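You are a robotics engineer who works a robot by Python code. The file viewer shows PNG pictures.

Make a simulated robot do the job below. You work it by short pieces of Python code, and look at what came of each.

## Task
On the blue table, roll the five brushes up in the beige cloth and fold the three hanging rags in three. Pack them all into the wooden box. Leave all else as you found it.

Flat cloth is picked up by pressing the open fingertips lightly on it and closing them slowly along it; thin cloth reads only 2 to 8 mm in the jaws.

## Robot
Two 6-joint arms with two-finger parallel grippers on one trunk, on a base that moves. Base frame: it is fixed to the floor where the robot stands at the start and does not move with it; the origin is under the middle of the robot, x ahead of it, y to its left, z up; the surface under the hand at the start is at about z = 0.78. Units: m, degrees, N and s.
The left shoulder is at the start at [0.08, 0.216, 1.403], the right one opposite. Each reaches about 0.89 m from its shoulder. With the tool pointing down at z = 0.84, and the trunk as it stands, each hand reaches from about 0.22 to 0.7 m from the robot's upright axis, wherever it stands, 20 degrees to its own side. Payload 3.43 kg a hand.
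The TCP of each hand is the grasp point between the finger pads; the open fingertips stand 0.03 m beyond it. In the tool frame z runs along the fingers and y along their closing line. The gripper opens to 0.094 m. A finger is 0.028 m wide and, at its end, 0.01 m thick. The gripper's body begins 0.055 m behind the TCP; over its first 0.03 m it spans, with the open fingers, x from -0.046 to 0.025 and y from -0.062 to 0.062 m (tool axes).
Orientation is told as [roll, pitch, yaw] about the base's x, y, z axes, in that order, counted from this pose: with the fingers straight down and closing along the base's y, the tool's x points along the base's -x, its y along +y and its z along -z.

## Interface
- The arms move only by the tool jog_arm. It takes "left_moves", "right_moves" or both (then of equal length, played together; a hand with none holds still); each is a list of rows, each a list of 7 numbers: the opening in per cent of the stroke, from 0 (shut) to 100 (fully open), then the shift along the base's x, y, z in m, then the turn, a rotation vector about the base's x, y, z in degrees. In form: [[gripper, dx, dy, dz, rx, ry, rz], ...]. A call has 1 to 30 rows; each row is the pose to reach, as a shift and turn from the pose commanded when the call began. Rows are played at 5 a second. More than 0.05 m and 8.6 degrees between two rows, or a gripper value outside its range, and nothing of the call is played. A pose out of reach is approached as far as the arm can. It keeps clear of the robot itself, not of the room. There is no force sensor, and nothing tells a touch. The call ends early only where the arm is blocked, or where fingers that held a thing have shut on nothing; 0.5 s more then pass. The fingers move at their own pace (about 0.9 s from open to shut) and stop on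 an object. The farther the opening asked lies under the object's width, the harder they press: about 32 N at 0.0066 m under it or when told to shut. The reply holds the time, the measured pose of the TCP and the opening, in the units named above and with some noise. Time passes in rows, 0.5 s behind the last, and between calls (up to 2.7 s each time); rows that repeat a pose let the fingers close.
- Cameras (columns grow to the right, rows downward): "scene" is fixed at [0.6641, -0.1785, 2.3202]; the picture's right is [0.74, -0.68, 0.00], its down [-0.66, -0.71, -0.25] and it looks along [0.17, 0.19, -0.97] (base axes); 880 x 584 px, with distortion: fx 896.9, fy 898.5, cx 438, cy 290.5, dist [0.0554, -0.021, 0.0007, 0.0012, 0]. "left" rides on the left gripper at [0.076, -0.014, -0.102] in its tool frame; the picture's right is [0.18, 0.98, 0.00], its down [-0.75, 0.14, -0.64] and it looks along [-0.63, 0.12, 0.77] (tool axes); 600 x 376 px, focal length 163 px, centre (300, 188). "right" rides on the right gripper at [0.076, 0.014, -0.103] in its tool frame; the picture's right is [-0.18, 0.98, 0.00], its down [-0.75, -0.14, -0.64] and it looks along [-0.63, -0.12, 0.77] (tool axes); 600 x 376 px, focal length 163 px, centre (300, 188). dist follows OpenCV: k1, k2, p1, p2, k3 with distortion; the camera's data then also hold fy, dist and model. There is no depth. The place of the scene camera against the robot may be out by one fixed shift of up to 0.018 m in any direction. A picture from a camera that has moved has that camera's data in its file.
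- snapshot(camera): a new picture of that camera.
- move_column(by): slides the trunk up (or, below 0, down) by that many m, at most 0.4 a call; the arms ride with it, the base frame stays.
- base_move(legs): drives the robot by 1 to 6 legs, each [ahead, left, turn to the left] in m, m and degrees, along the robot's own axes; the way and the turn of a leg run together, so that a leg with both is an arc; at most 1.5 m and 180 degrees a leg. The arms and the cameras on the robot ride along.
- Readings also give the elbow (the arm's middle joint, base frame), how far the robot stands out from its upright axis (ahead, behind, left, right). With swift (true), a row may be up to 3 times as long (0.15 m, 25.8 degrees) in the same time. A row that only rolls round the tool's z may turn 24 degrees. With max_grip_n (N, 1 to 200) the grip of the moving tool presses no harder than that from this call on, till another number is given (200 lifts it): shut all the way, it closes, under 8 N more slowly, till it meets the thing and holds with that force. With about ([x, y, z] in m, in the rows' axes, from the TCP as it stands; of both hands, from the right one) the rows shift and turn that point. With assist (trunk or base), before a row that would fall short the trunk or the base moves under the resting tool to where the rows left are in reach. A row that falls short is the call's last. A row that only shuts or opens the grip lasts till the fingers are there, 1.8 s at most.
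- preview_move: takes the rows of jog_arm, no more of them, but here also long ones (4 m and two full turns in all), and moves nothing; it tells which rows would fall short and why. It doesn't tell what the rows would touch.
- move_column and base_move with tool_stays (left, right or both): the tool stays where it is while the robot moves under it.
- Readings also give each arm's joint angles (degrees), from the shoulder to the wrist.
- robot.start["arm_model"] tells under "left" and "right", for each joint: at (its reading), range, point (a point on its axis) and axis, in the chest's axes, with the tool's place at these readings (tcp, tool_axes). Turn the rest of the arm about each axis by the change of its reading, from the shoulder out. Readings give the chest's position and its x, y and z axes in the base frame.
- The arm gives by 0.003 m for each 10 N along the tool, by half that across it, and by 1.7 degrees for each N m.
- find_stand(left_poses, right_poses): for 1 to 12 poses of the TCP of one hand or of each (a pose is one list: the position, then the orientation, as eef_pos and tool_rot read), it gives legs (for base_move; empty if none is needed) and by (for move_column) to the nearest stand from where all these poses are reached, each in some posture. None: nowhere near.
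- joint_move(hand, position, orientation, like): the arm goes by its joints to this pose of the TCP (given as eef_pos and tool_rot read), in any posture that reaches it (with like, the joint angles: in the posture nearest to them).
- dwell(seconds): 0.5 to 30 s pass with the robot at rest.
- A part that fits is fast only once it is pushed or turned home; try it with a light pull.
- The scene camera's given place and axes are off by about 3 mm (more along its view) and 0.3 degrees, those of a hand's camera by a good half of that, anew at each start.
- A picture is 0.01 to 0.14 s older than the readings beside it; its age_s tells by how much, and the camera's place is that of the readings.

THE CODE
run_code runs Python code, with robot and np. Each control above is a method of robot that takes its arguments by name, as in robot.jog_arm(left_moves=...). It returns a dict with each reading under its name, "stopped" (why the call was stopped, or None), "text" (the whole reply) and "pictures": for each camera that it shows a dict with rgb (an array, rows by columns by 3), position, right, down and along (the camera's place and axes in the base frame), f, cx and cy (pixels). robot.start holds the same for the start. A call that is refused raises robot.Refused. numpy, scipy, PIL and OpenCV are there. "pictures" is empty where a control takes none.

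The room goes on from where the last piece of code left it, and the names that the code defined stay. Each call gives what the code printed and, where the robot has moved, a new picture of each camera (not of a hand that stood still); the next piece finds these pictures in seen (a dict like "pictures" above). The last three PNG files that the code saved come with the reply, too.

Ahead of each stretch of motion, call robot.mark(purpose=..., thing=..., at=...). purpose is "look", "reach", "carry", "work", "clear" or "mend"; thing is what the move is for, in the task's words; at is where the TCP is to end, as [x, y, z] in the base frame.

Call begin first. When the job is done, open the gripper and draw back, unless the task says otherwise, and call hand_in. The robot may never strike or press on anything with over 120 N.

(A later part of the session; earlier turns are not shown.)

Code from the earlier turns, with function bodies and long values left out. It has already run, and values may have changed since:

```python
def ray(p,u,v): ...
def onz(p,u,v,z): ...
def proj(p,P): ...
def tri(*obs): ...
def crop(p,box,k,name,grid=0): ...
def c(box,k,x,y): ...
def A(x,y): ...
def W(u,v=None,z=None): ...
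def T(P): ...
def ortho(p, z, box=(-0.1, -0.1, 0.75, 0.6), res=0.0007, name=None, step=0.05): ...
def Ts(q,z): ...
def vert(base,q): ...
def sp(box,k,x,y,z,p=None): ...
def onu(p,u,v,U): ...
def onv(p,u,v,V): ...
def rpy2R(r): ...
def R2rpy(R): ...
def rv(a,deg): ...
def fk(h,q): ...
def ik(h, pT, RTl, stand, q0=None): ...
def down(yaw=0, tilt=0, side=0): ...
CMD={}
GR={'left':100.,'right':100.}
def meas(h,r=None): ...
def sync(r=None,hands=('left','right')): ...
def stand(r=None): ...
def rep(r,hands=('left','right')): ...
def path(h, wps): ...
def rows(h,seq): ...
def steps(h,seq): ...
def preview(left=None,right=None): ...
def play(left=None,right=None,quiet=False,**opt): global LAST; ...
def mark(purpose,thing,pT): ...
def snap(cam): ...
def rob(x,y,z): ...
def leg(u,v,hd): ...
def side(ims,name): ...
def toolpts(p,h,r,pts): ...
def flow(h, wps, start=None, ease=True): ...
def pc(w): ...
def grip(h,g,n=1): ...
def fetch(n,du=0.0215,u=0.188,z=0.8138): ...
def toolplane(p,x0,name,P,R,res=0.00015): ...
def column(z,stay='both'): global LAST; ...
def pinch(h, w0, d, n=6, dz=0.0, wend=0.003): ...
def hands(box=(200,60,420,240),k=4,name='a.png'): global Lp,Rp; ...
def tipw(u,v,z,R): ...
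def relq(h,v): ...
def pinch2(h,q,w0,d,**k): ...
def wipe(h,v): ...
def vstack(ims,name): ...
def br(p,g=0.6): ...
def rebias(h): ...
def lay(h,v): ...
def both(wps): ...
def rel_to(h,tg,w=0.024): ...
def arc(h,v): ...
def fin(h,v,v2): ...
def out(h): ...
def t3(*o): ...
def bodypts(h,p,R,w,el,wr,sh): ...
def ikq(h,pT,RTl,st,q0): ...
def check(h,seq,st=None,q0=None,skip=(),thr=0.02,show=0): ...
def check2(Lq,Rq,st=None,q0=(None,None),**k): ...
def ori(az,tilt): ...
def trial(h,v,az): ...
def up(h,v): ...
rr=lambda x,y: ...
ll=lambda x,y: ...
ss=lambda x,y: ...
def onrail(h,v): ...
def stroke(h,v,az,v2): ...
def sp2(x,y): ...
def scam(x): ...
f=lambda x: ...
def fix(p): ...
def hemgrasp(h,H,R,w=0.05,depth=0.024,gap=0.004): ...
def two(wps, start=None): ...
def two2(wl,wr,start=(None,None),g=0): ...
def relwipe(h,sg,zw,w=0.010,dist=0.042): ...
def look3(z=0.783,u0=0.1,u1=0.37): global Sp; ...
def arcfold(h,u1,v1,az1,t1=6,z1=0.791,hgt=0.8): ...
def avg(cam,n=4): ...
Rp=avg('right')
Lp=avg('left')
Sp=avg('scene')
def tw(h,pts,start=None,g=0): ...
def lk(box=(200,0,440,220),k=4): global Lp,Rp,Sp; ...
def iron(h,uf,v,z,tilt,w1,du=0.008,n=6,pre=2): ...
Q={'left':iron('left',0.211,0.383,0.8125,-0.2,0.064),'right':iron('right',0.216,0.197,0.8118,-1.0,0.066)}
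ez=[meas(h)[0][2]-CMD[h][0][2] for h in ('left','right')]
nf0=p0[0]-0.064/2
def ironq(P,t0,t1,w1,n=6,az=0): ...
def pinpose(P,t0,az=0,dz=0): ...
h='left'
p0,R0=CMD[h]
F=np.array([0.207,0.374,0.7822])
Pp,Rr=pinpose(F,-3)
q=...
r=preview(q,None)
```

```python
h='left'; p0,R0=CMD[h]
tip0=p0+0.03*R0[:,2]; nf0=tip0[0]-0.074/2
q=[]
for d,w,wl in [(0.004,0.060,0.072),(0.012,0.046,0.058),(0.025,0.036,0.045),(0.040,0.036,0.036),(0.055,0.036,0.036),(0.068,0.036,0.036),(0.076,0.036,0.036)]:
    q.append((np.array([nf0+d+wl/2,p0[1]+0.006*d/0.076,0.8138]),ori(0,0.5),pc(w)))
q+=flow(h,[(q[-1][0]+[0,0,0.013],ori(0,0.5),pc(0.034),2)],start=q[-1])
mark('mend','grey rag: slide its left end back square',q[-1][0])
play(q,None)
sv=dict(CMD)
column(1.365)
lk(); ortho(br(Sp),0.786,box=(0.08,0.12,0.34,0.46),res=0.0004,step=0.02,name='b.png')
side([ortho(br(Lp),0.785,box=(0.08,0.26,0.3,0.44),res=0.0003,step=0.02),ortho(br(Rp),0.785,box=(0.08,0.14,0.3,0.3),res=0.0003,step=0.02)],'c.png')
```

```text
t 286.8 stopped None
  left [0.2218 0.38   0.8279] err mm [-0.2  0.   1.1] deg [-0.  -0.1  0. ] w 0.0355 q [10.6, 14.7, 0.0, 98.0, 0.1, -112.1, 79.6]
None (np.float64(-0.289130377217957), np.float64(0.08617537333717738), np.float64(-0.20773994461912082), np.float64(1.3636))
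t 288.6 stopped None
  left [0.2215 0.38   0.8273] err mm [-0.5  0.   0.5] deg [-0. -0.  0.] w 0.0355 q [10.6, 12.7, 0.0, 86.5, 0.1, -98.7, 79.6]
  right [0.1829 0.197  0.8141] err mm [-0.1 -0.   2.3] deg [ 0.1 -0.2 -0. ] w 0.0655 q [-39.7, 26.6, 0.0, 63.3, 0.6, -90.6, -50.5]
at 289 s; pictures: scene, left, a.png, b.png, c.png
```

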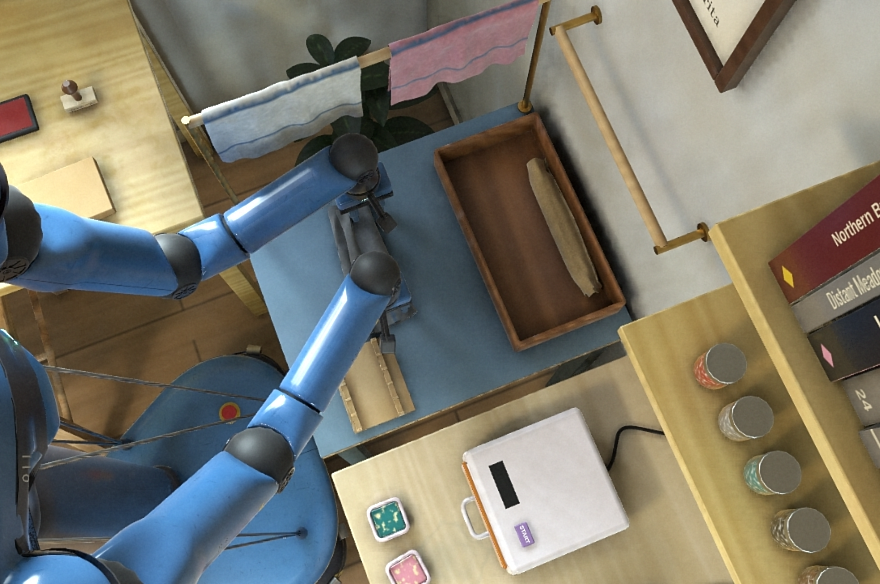

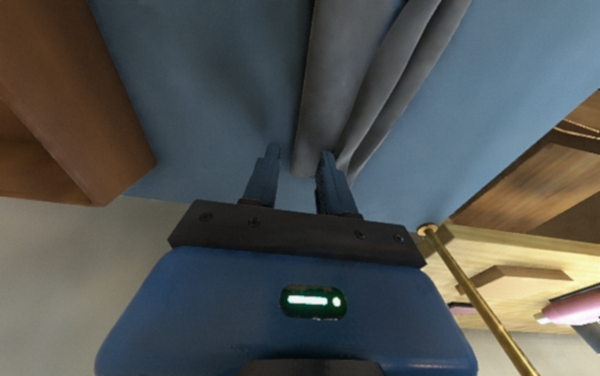

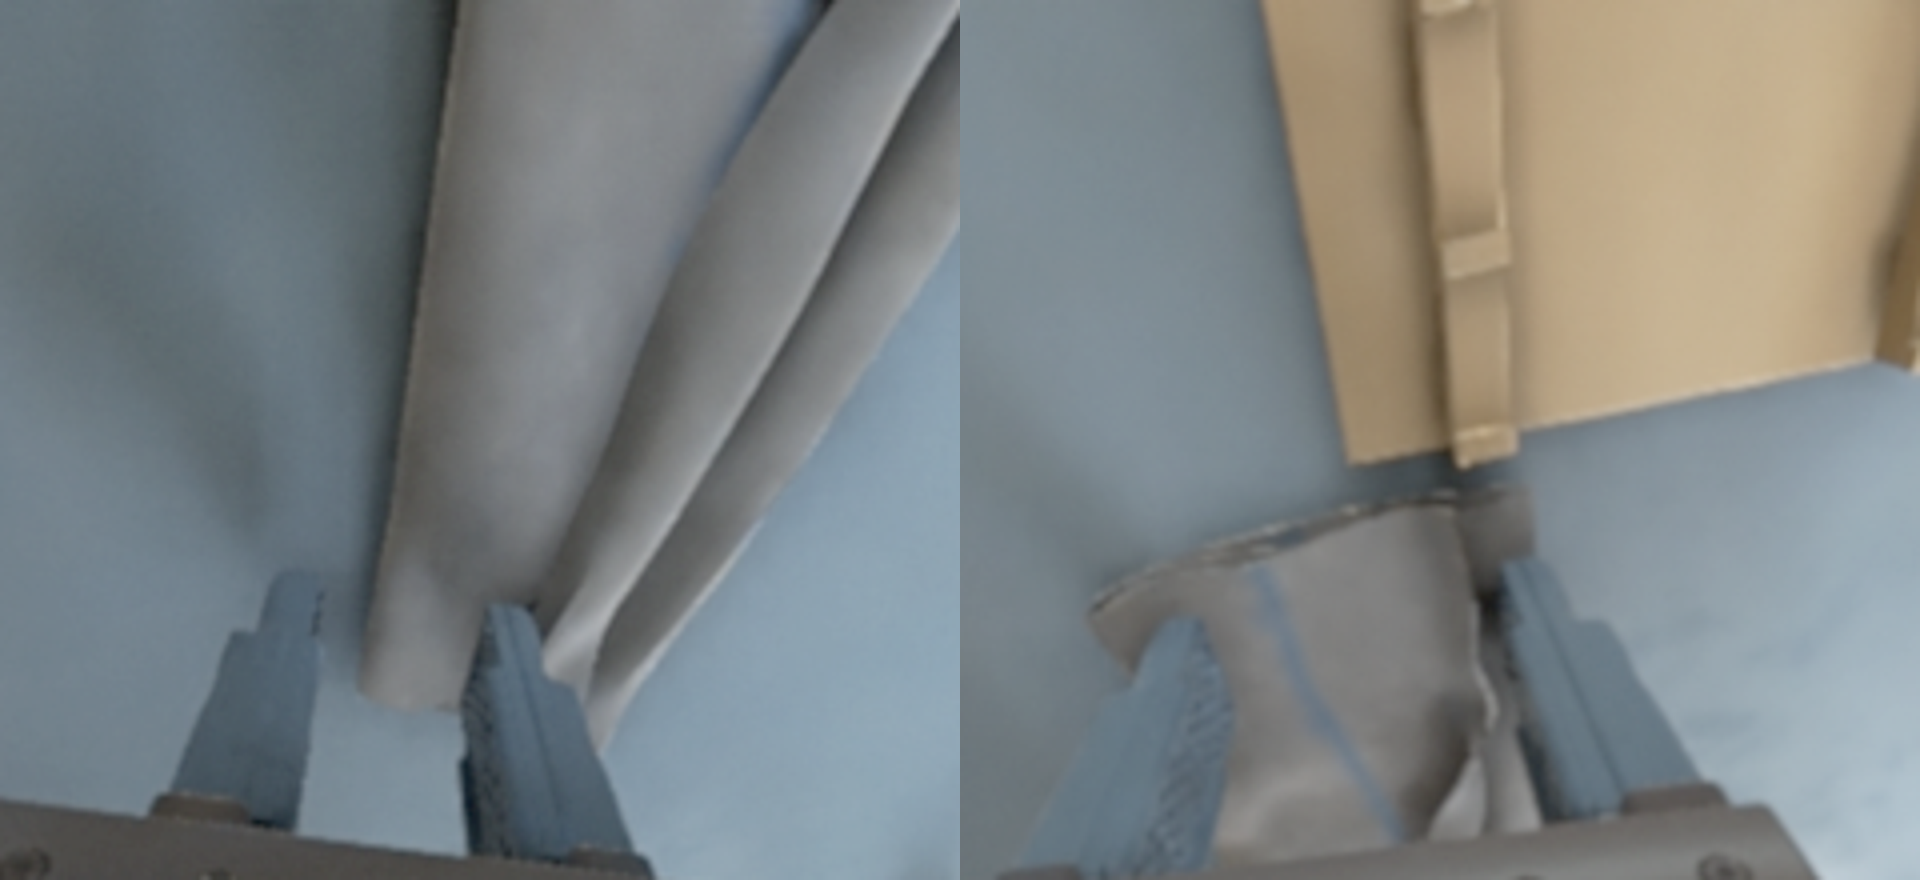

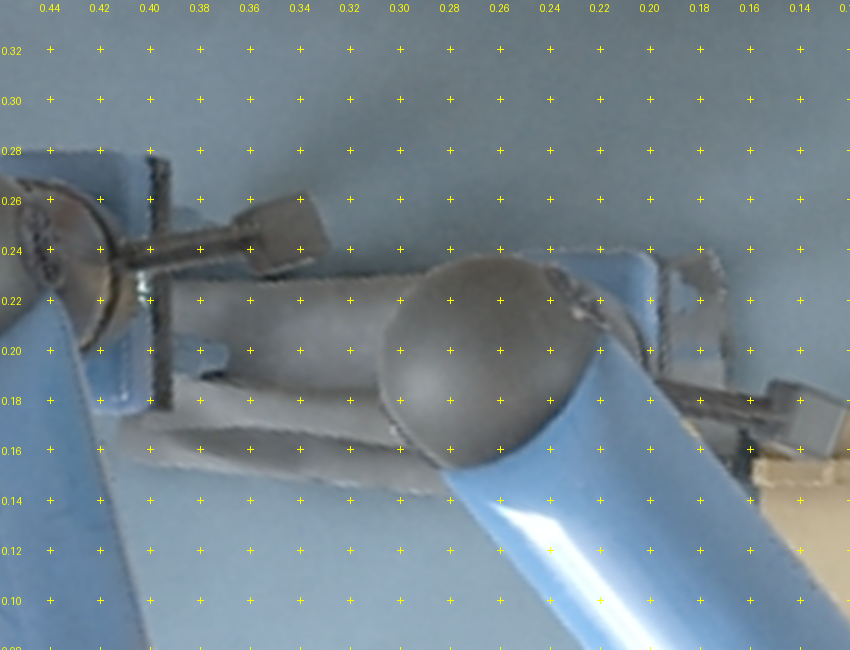

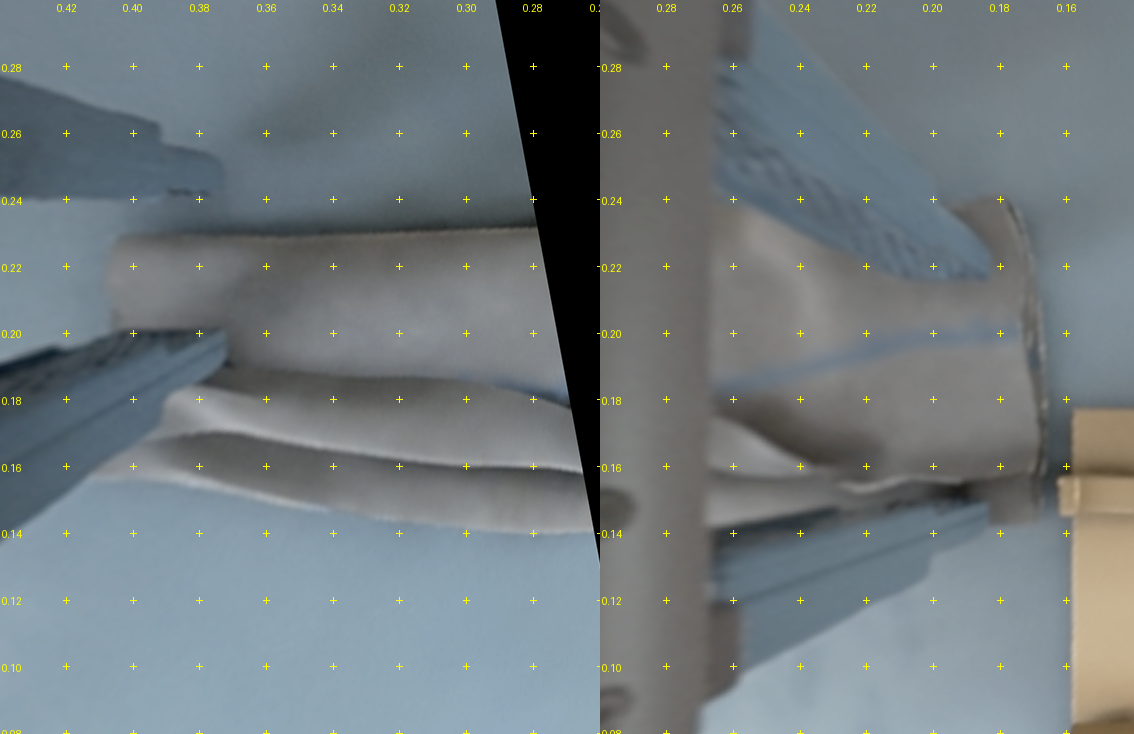

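```python
CMD['right']=sv['right']
def pin(F,w,diff,az=0,dz=0,g=None):
    t=-np.degrees(np.arcsin(diff/(w+0.010))); R=ori(az,t)
    y=rv([0,0,1],az)@np.array([np.cos(np.radians(t)),0,np.sin(np.radians(t))])
    return (np.array(F)-y*(w/2+0.005)-0.03*R[:,2]+[0,0,dz+0.005*abs(np.sin(np.radians(t)))],R,pc(w if g is None else g))
h='left'; F=np.array([0.217,0.363,0.7815])
a=pin(F,0.004,0.0027,dz=0.015); b=pin(F,0.004,0.0027)
q=flow(h,[(a[0],a[1],a[2],4),(b[0]+[0,0,0.005],b[1],b[2],2),(b[0],b[1],b[2],2)])
for wl,g,d in ((0.005,0.011,0.0029),(0.011,0.018,0.003),(0.018,0.025,0.003),(0.025,0.025,0.003)):
    q.append(pin(F,wl,d,g=g))
check(h,q,skip=('table',),show=4)
r=preview(q,None)
if 'every row' in r['text']:
    mark('work','grey rag: smooth the hem flat',q[-1][0])
    play(q,None)
    lk()
    side([ortho(br(Lp),0.785,box=(0.08,0.26,0.3,0.44),res=0.0003,step=0.02),ortho(br(Rp),0.785,box=(0.08,0.14,0.3,0.3),res=0.0003,step=0.02)],'c.png')
```

```text
1 [  10.   15.   83.   -1. -102.   80.] el [-0.08  0.32  1.02] wr [0.23 0.38 1.03]
    5 [   8.   18.   77.   -2. -107.   82.] el [-0.06  0.32  1.03] wr [0.26 0.36 1.03]
    9 [   8.   18.   75.   -2. -105.   82.] el [-0.06  0.32  1.03] wr [0.26 0.36 1.01]
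    12 [   8.   12.   84.   -1. -102.   82.] el [-0.1   0.32  1.02] wr [0.22 0.36 1.02]
left end q [   8.   12.   84.   -1. -102.   82.] max joint step 4.0 near: {}
left 12 max step [0.006 4.539]
every row is in reach
t 291.6 stopped None
  left [0.2027 0.3628 0.8147] err mm [ 0.6 -0.2  1.4] deg [ 0.1 -0.  -0. ] w 0.025 q [8.3, 12.3, 0.0, 84.6, -0.9, -101.8, 81.7]
at 292 s; pictures: scene, left, a.png, c.png
```

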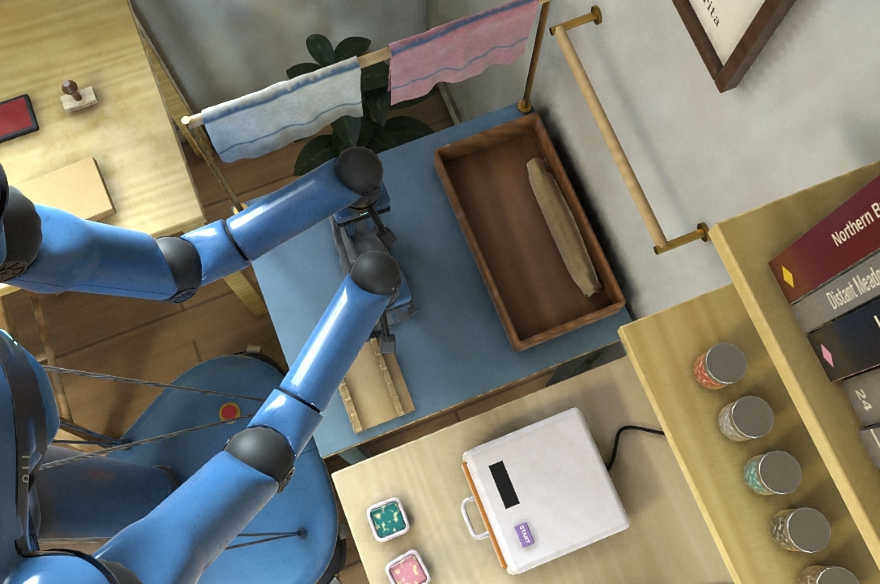

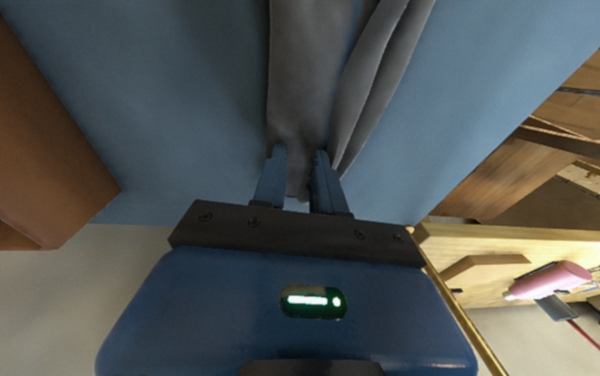

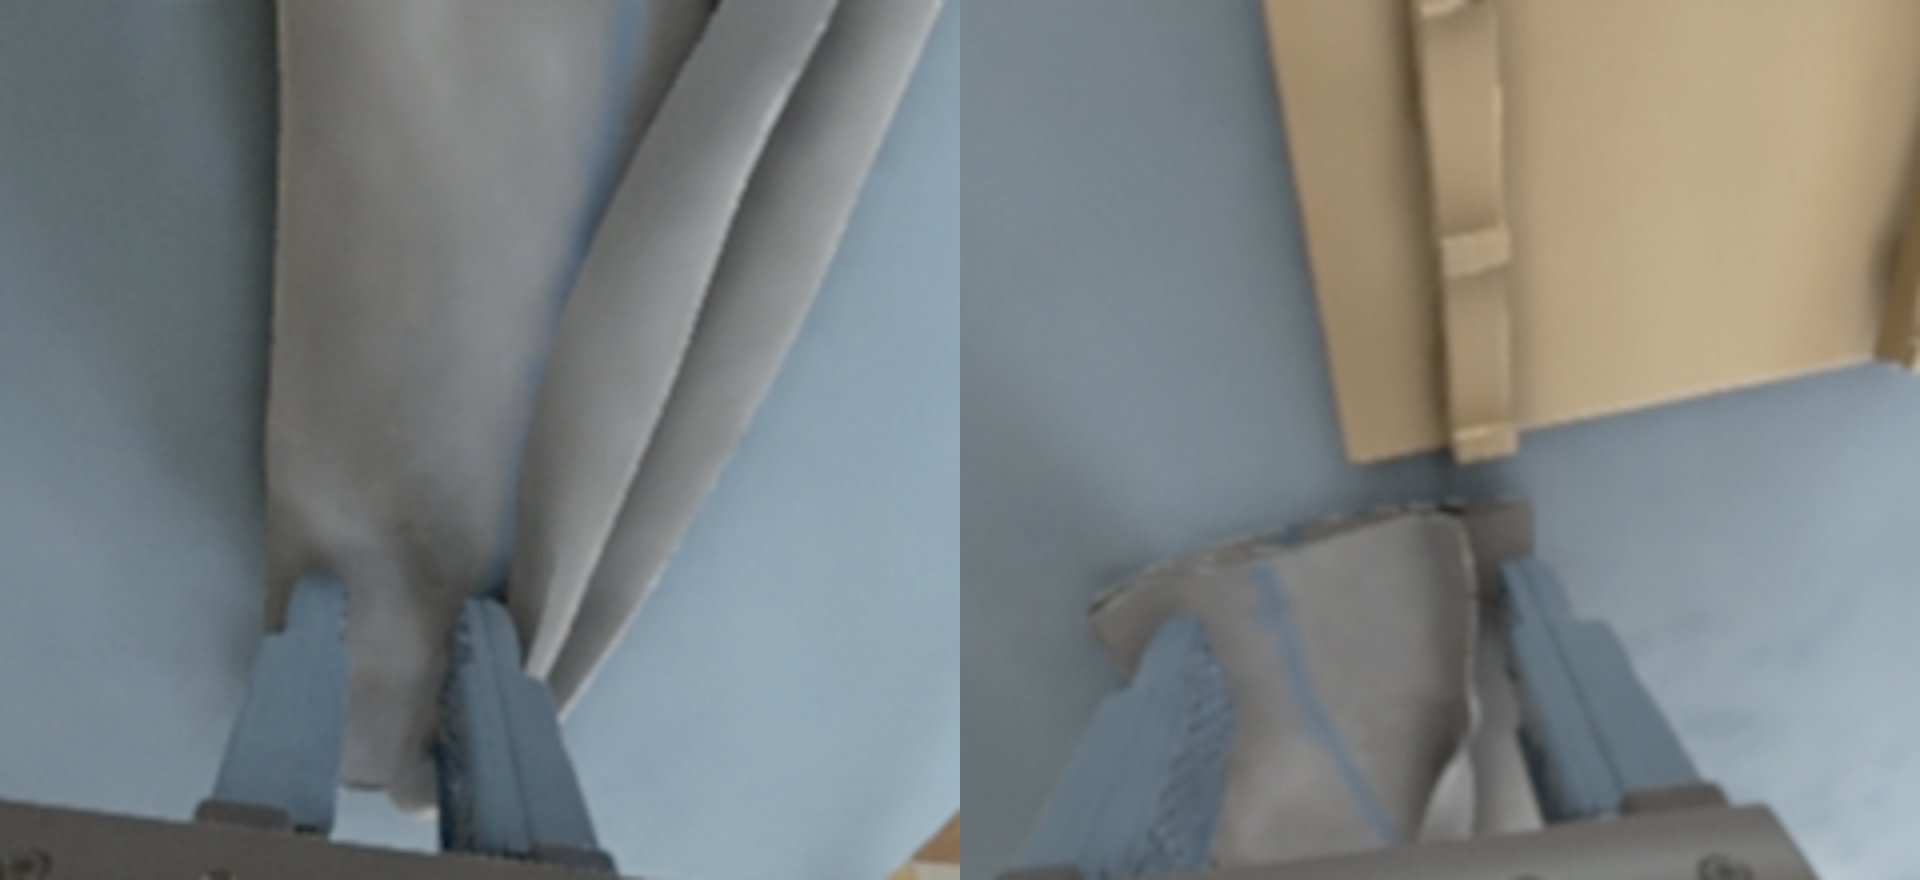

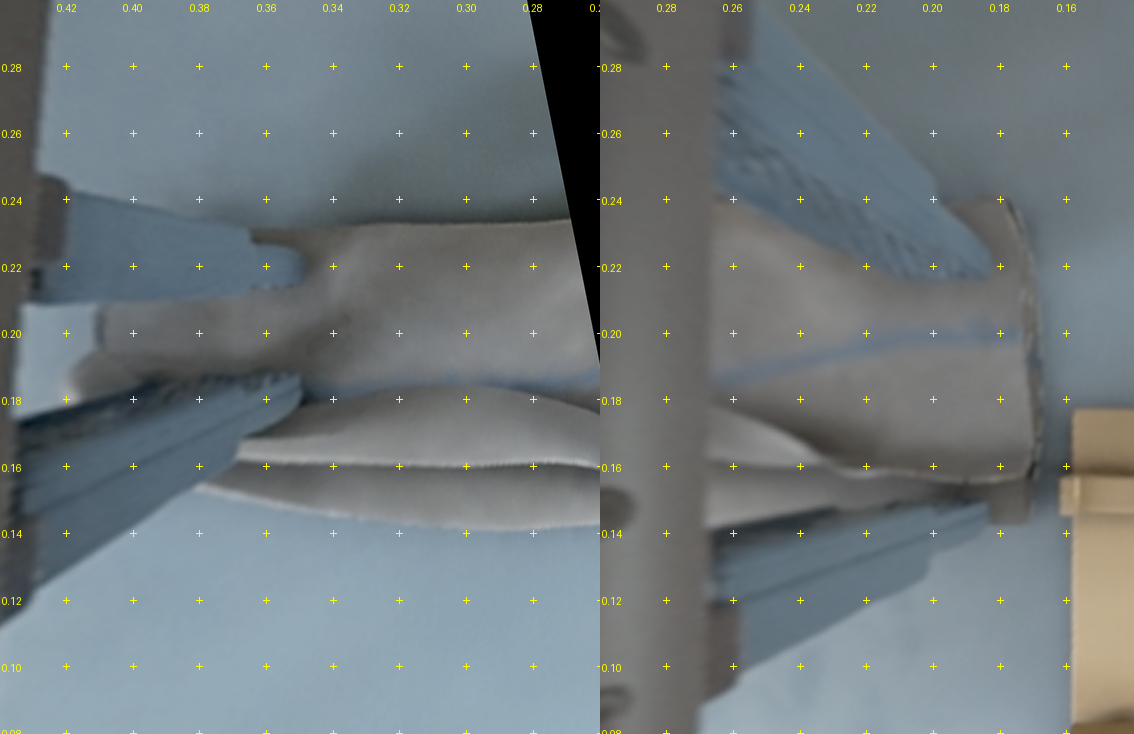

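```python
F=np.array([0.217,0.363,0.7808])
q=[pin(F,wl,d,g=g) for wl,g,d in ((0.027,0.034,0.003),(0.034,0.043,0.0027),(0.043,0.052,0.0023),(0.052,0.061,0.002),(0.061,0.070,0.0017),(0.070,0.078,0.0015),(0.078,0.078,0.0015))]
play(q,None)
lk(); ortho(br(Sp),0.786,box=(0.08,0.12,0.34,0.46),res=0.0004,step=0.02,name='b.png')
side([ortho(br(Lp),0.785,box=(0.08,0.26,0.3,0.44),res=0.0003,step=0.02),ortho(br(Rp),0.785,box=(0.08,0.14,0.3,0.3),res=0.0003,step=0.02)],'c.png')
```

```text
t 293.3 stopped None
  left [0.1741 0.3626 0.813 ] err mm [ 0.5 -0.4  1.4] deg [ 0.5 -0.1 -0. ] w 0.0776 q [9.0, 5.4, 0.0, 93.3, -0.6, -99.5, 81.1]
at 293 s; pictures: scene, left, a.png, b.png, c.png
```

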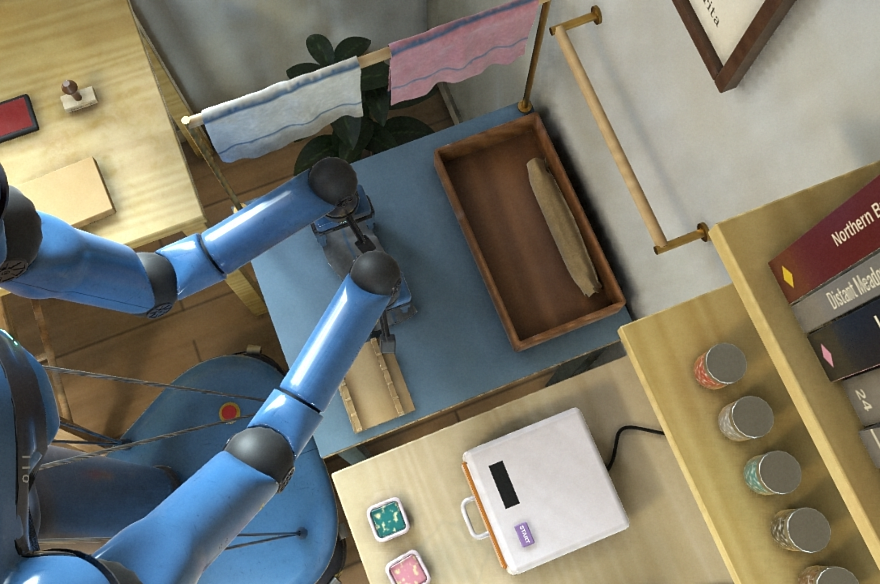

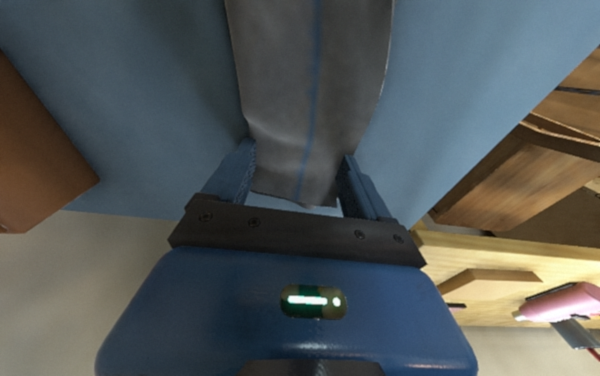

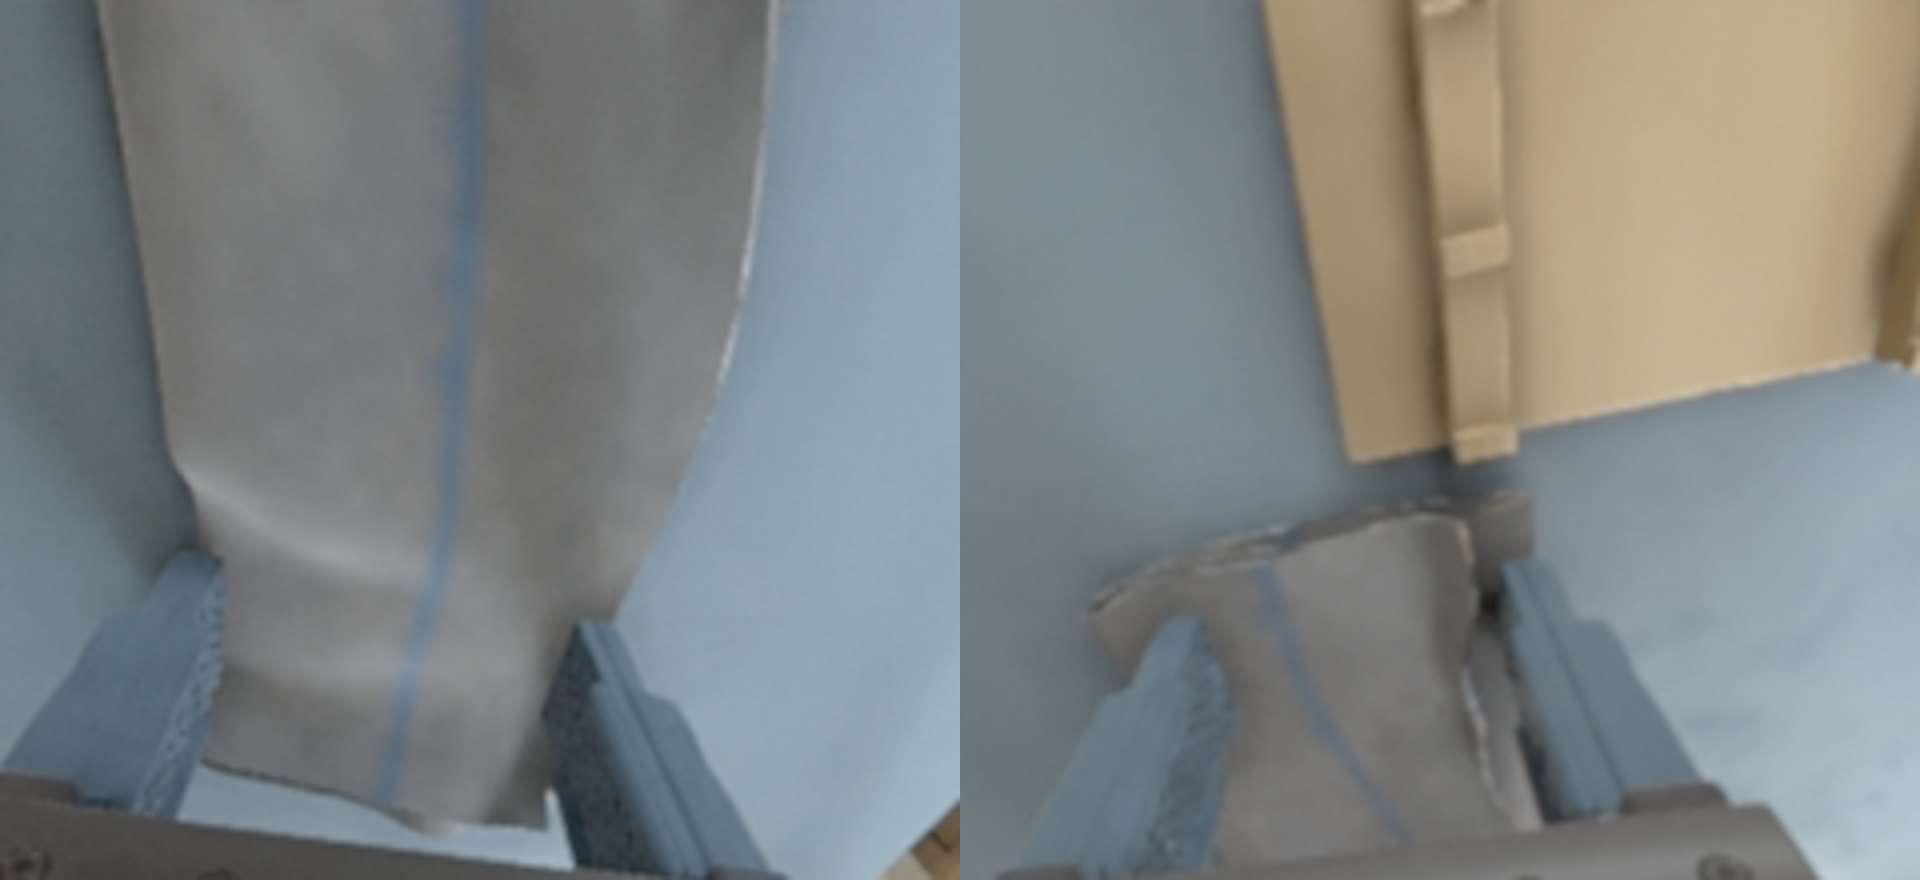

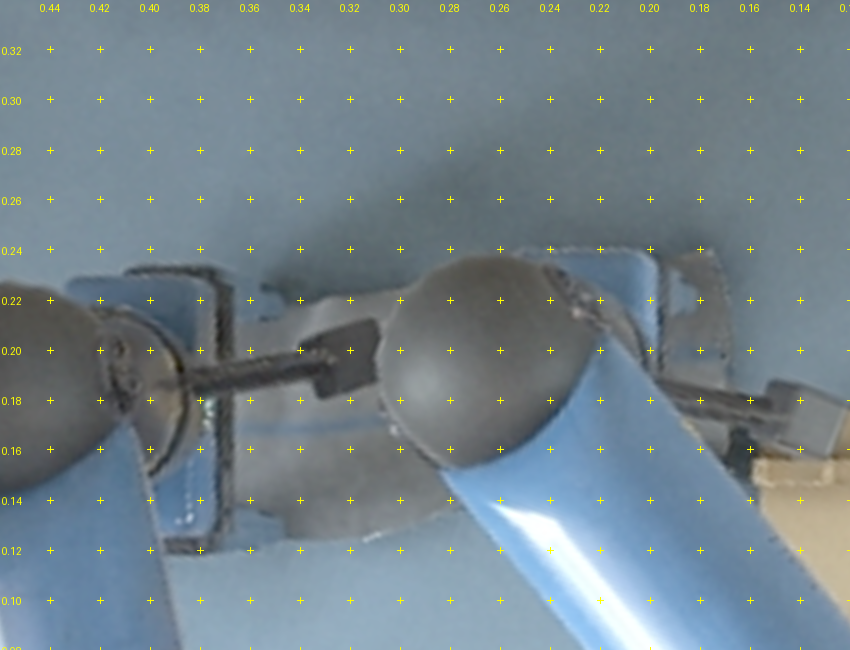

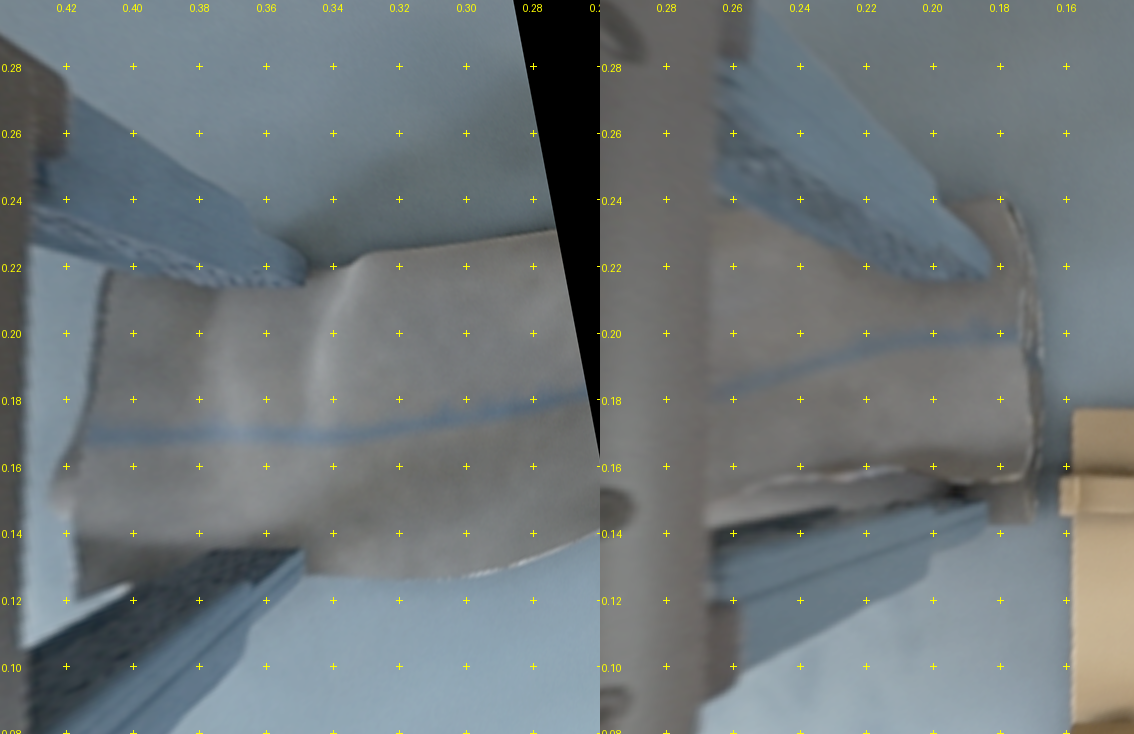

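```python
st=stand()
for cz in (1.275,1.25,1.22):
  s=(st[0],st[1],st[2],cz)
  for t in (10,15,20):
    R=down(0,t)
    print(cz,t,[ (ik(h,tipw(0.447,v,0.788,R),R,s,[0,40,50,0,-70,0])[:2]) for h,v in (('left',0.29),('right',0.10))])
  R=down(0,0)
  print(cz,'pick',[ (ik(h,(u,v,0.83),R,s,[0,20,90,0,-100,0])[:2]) for h,u,v in (('left',0.183,0.385),('right',0.2,0.195))])
```

```text
1.275 10 [(array([ -1.,  49.,  39.,  -0., -78.,   1.]), np.float64(0.0)), (array([-21.,  62.,  12.,  -4., -63.,  22.]), np.float64(0.0167))]
1.275 15 [(array([ -1.,  43.,  49.,  -0., -78.,   1.]), np.float64(0.0)), (array([-21.,  62.,  12.,  -6., -60.,  23.]), np.float64(0.0049))]
1.275 20 [(array([ -1.,  39.,  57.,  -0., -75.,   1.]), np.float64(0.0)), (array([-22.,  53.,  30.,  -8., -64.,  24.]), np.float64(0.0))]
1.275 pick [(array([  12.,    9.,  107.,    0., -115.,  -12.]), np.float64(0.0059)), (array([ -39.,   29.,   78.,    0., -107.,   38.]), np.float64(0.0))]
1.25 10 [(array([ -1.,  48.,  45.,  -0., -83.,   1.]), np.float64(0.0)), (array([-21.,  65.,  12.,  -4., -66.,  22.]), np.float64(0.01))]
1.25 15 [(array([ -1.,  43.,  54.,  -0., -82.,   1.]), np.float64(0.0)), (array([-21.,  59.,  23.,  -6., -68.,  23.]), np.float64(0.0))]
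1.25 20 [(array([ -1.,  39.,  61.,  -0., -80.,   1.]), np.float64(0.0)), (array([-22.,  51.,  39.,  -8., -71.,  23.]), np.float64(0.0))]
1.25 pick [(array([  12.,    9.,  111.,    0., -115.,  -12.]), np.float64(0.0201)), (array([ -39.,   30.,   81.,    0., -111.,   38.]), np.float64(0.0))]
1.22 10 [(array([ -1.,  48.,  50.,  -0., -89.,   1.]), np.float64(0.0)), (array([-21.,  67.,  12.,  -4., -70.,  21.]), np.float64(0.003))]
1.22 15 [(array([ -1.,  44.,  59.,  -0., -87.,   1.]), np.float64(0.0)), (array([-21.,  56.,  34.,  -5., -77.,  22.]), np.float64(0.0))]
1.22 20 [(array([ -1.,  39.,  65.,  -0., -85.,   1.]), np.float64(0.0)), (array([-22.,  50.,  45.,  -7., -77.,  22.]), np.float64(0.0))]
1.22 pick [(array([  12.,    8.,  115.,    0., -115.,  -12.]), np.float64(0.0368)), (array([ -39.,   31.,   84.,    0., -115.,   38.]), np.float64(0.0026))]
at 293 s; pictures: none, as the robot has not moved
```

```python
Q={}
for h,P in (('left',(0.186,0.381,0.828)),('right',(0.200,0.196,0.828))):
    p0,R0=CMD[h]; P=np.array(P)
    Q[h]=flow(h,[(p0+[0,0,0.012],down(89,0),GR[h],2),((p0+P)/2+[0,0,0.018],down(55,0),pc(0.04),3),(P+[0,0,0.004],down(8,0),pc(0.025),4),(P,down(0,0),pc(0.025),1)])
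check2(Q['left'],Q['right'],skip=('table',))
r=preview(Q['left'],Q['right'])
print(r['text'])
```

```text
left end q [  12.    7.   93.    0. -101.  -11.] max joint step 14.2 near: {}
right end q [-39.  29.  63.   0. -91.  38.] max joint step 13.5 near: {'rack': (0.018, 'finger', 10)}
arms apart min 0.009 row 4
left 10 max step [ 0.007 13.738]
right 10 max step [ 0.007 13.738]
every row is in reach
every row is in reach
at 293 s; pictures: scene
```

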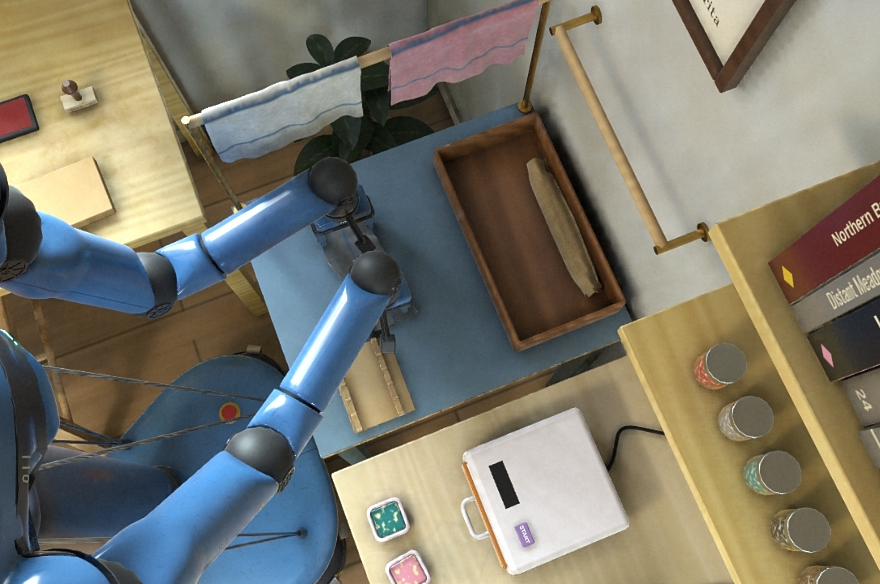

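```python
Q={}
for h,P in (('left',(0.186,0.381,0.828)),('right',(0.200,0.196,0.828))):
    p0,R0=CMD[h]; P=np.array(P)
    ys=(86,56,10) if h=='left' else (89,62,14)
    Q[h]=flow(h,[(p0+[0,0.004 if h=='left' else 0,0.013],down(ys[0],-1),GR[h],2),(np.array([(p0[0]+P[0])/2,P[1]+(0.002 if h=='left' else -0.004),0.838]),down(ys[1],0),pc(0.04),4),(P+[0,0,0.004],down(ys[2],0),pc(0.025),6),(P,down(0,0),pc(0.025),2)])
check2(Q['left'],Q['right'],skip=('table',))
r=preview(Q['left'],Q['right'])
if 'every row' in r['text'] and max(steps(h,Q[h])[1] for h in Q)<8.55:
    mark('reach','folded grey rag: its two ends',Q['right'][-1][0])
    play(Q['left'],Q['right'],max_grip_n=200)
    sv=dict(CMD); column(1.29); CMD.update(sv)
    lk(); ortho(br(Sp),0.786,box=(0.08,0.12,0.34,0.46),res=0.0004,step=0.02,name='b.png')
    side([ortho(br(Lp),0.784,box=(0.1,0.26,0.3,0.44),res=0.0003,step=0.02),ortho(br(Rp),0.784,box=(0.1,0.14,0.3,0.32),res=0.0003,step=0.02)],'c.png')
```

```text
left end q [  12.    7.   93.    0. -101.  -11.] max joint step 9.5 near: {}
right end q [-39.  29.  63.   0. -91.  38.] max joint step 8.3 near: {'rack': (0.018, 'finger', 14)}
arms apart min 0.019 row 1
left 14 max step [0.007 8.918]
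right 14 max step [0.007 8.567]
every row is in reach
at 293 s; pictures: scene
```

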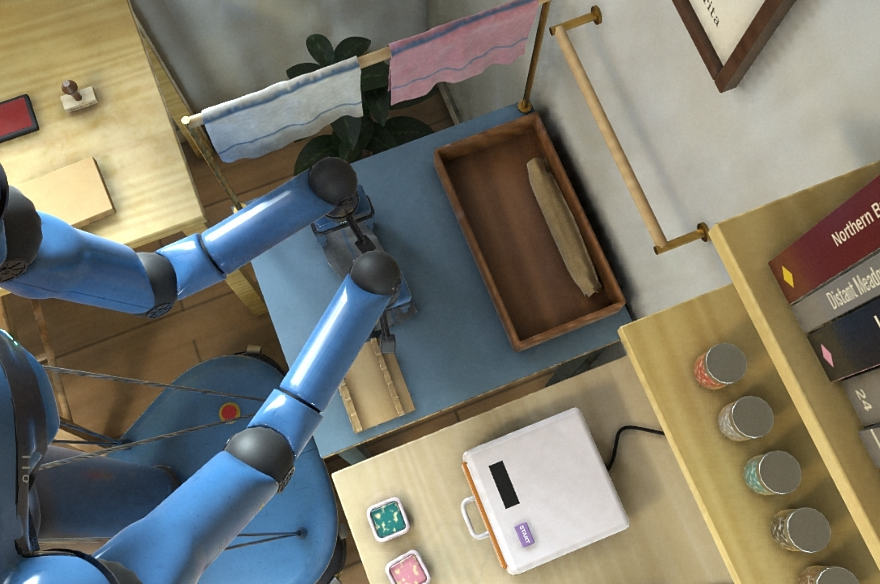

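```python
Q={}
for h,P in (('left',(0.186,0.381,0.828)),('right',(0.200,0.196,0.828))):
    p0,R0=CMD[h]; P=np.array(P)
    ys=(84,57,9) if h=='left' else (88,61,11)
    Q[h]=flow(h,[(p0+[0,0.004 if h=='left' else 0,0.013],down(ys[0],-1),GR[h],2),(np.array([(p0[0]+P[0])/2,P[1]+(0.002 if h=='left' else -0.004),0.838]),down(ys[1],0),pc(0.04),4),(P+[0,0,0.004],down(ys[2],0),pc(0.025),7),(P,down(0,0),pc(0.025),2)])
print([steps(h,Q[h]) for h in Q])
def go(L,R,purpose,thing,**opt):
    for h,q in (('left',L),('right',R)):
        if q:
            s=steps(h,q); assert s[0]<0.0499 and s[1]<8.58,(h,s)
    kw={h+'_moves':rows(h,q) for h,q in (('left',L),('right',R)) if q}
    t=robot.preview_move(**kw)['text']; assert 'every row' in t,t
    mark(purpose,thing,(R or L)[-1][0]); return play(L,R,**opt)
go(Q['left'],Q['right'],'reach','folded grey rag: its two ends',max_grip_n=200)
sv=dict(CMD); column(1.29); CMD.update(sv)
lk(); ortho(br(Sp),0.786,box=(0.08,0.12,0.34,0.46),res=0.0004,step=0.02,name='b.png')
side([ortho(br(Lp),0.784,box=(0.1,0.26,0.3,0.44),res=0.0003,step=0.02),ortho(br(Rp),0.784,box=(0.1,0.14,0.3,0.32),res=0.0003,step=0.02)],'c.png')
```

```text
[(np.float64(0.007238870408366713), np.float64(7.619101333773289)), (np.float64(0.006823088235294095), np.float64(8.352606474654248))]
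t 296.9 stopped None
  left [0.1868 0.3804 0.8286] err mm [ 0.8 -0.6  0.6] deg [-0.  -0.2 -0.1] w 0.025 q [11.6, 7.4, 0.0, 93.7, 0.1, -100.9, -11.4]
  right [0.1998 0.1955 0.8286] err mm [-0.2 -0.5  0.6] deg [ 0.2 -0.  -0.1] w 0.025 q [-38.6, 28.2, 0.0, 63.4, 0.2, -91.5, 38.5]
None (np.float64(-0.28846249556620307), np.float64(0.08611265093886197), np.float64(-0.21307406165874454), np.float64(1.2909))
t 298.6 stopped None
  left [0.1866 0.3811 0.8295] err mm [0.6 0.1 1.5] deg [-0.  -0.2  0. ] w 0.025 q [11.7, 9.5, 0.0, 104.4, 0.1, -113.8, -11.4]
  right [0.1995 0.1962 0.8294] err mm [-0.5  0.2  1.4] deg [0.2 0.  0. ] w 0.025 q [-38.7, 28.6, 0.0, 76.0, 0.2, -104.4, 38.6]
at 299 s; pictures: scene, right, left, a.png, b.png, c.png
```

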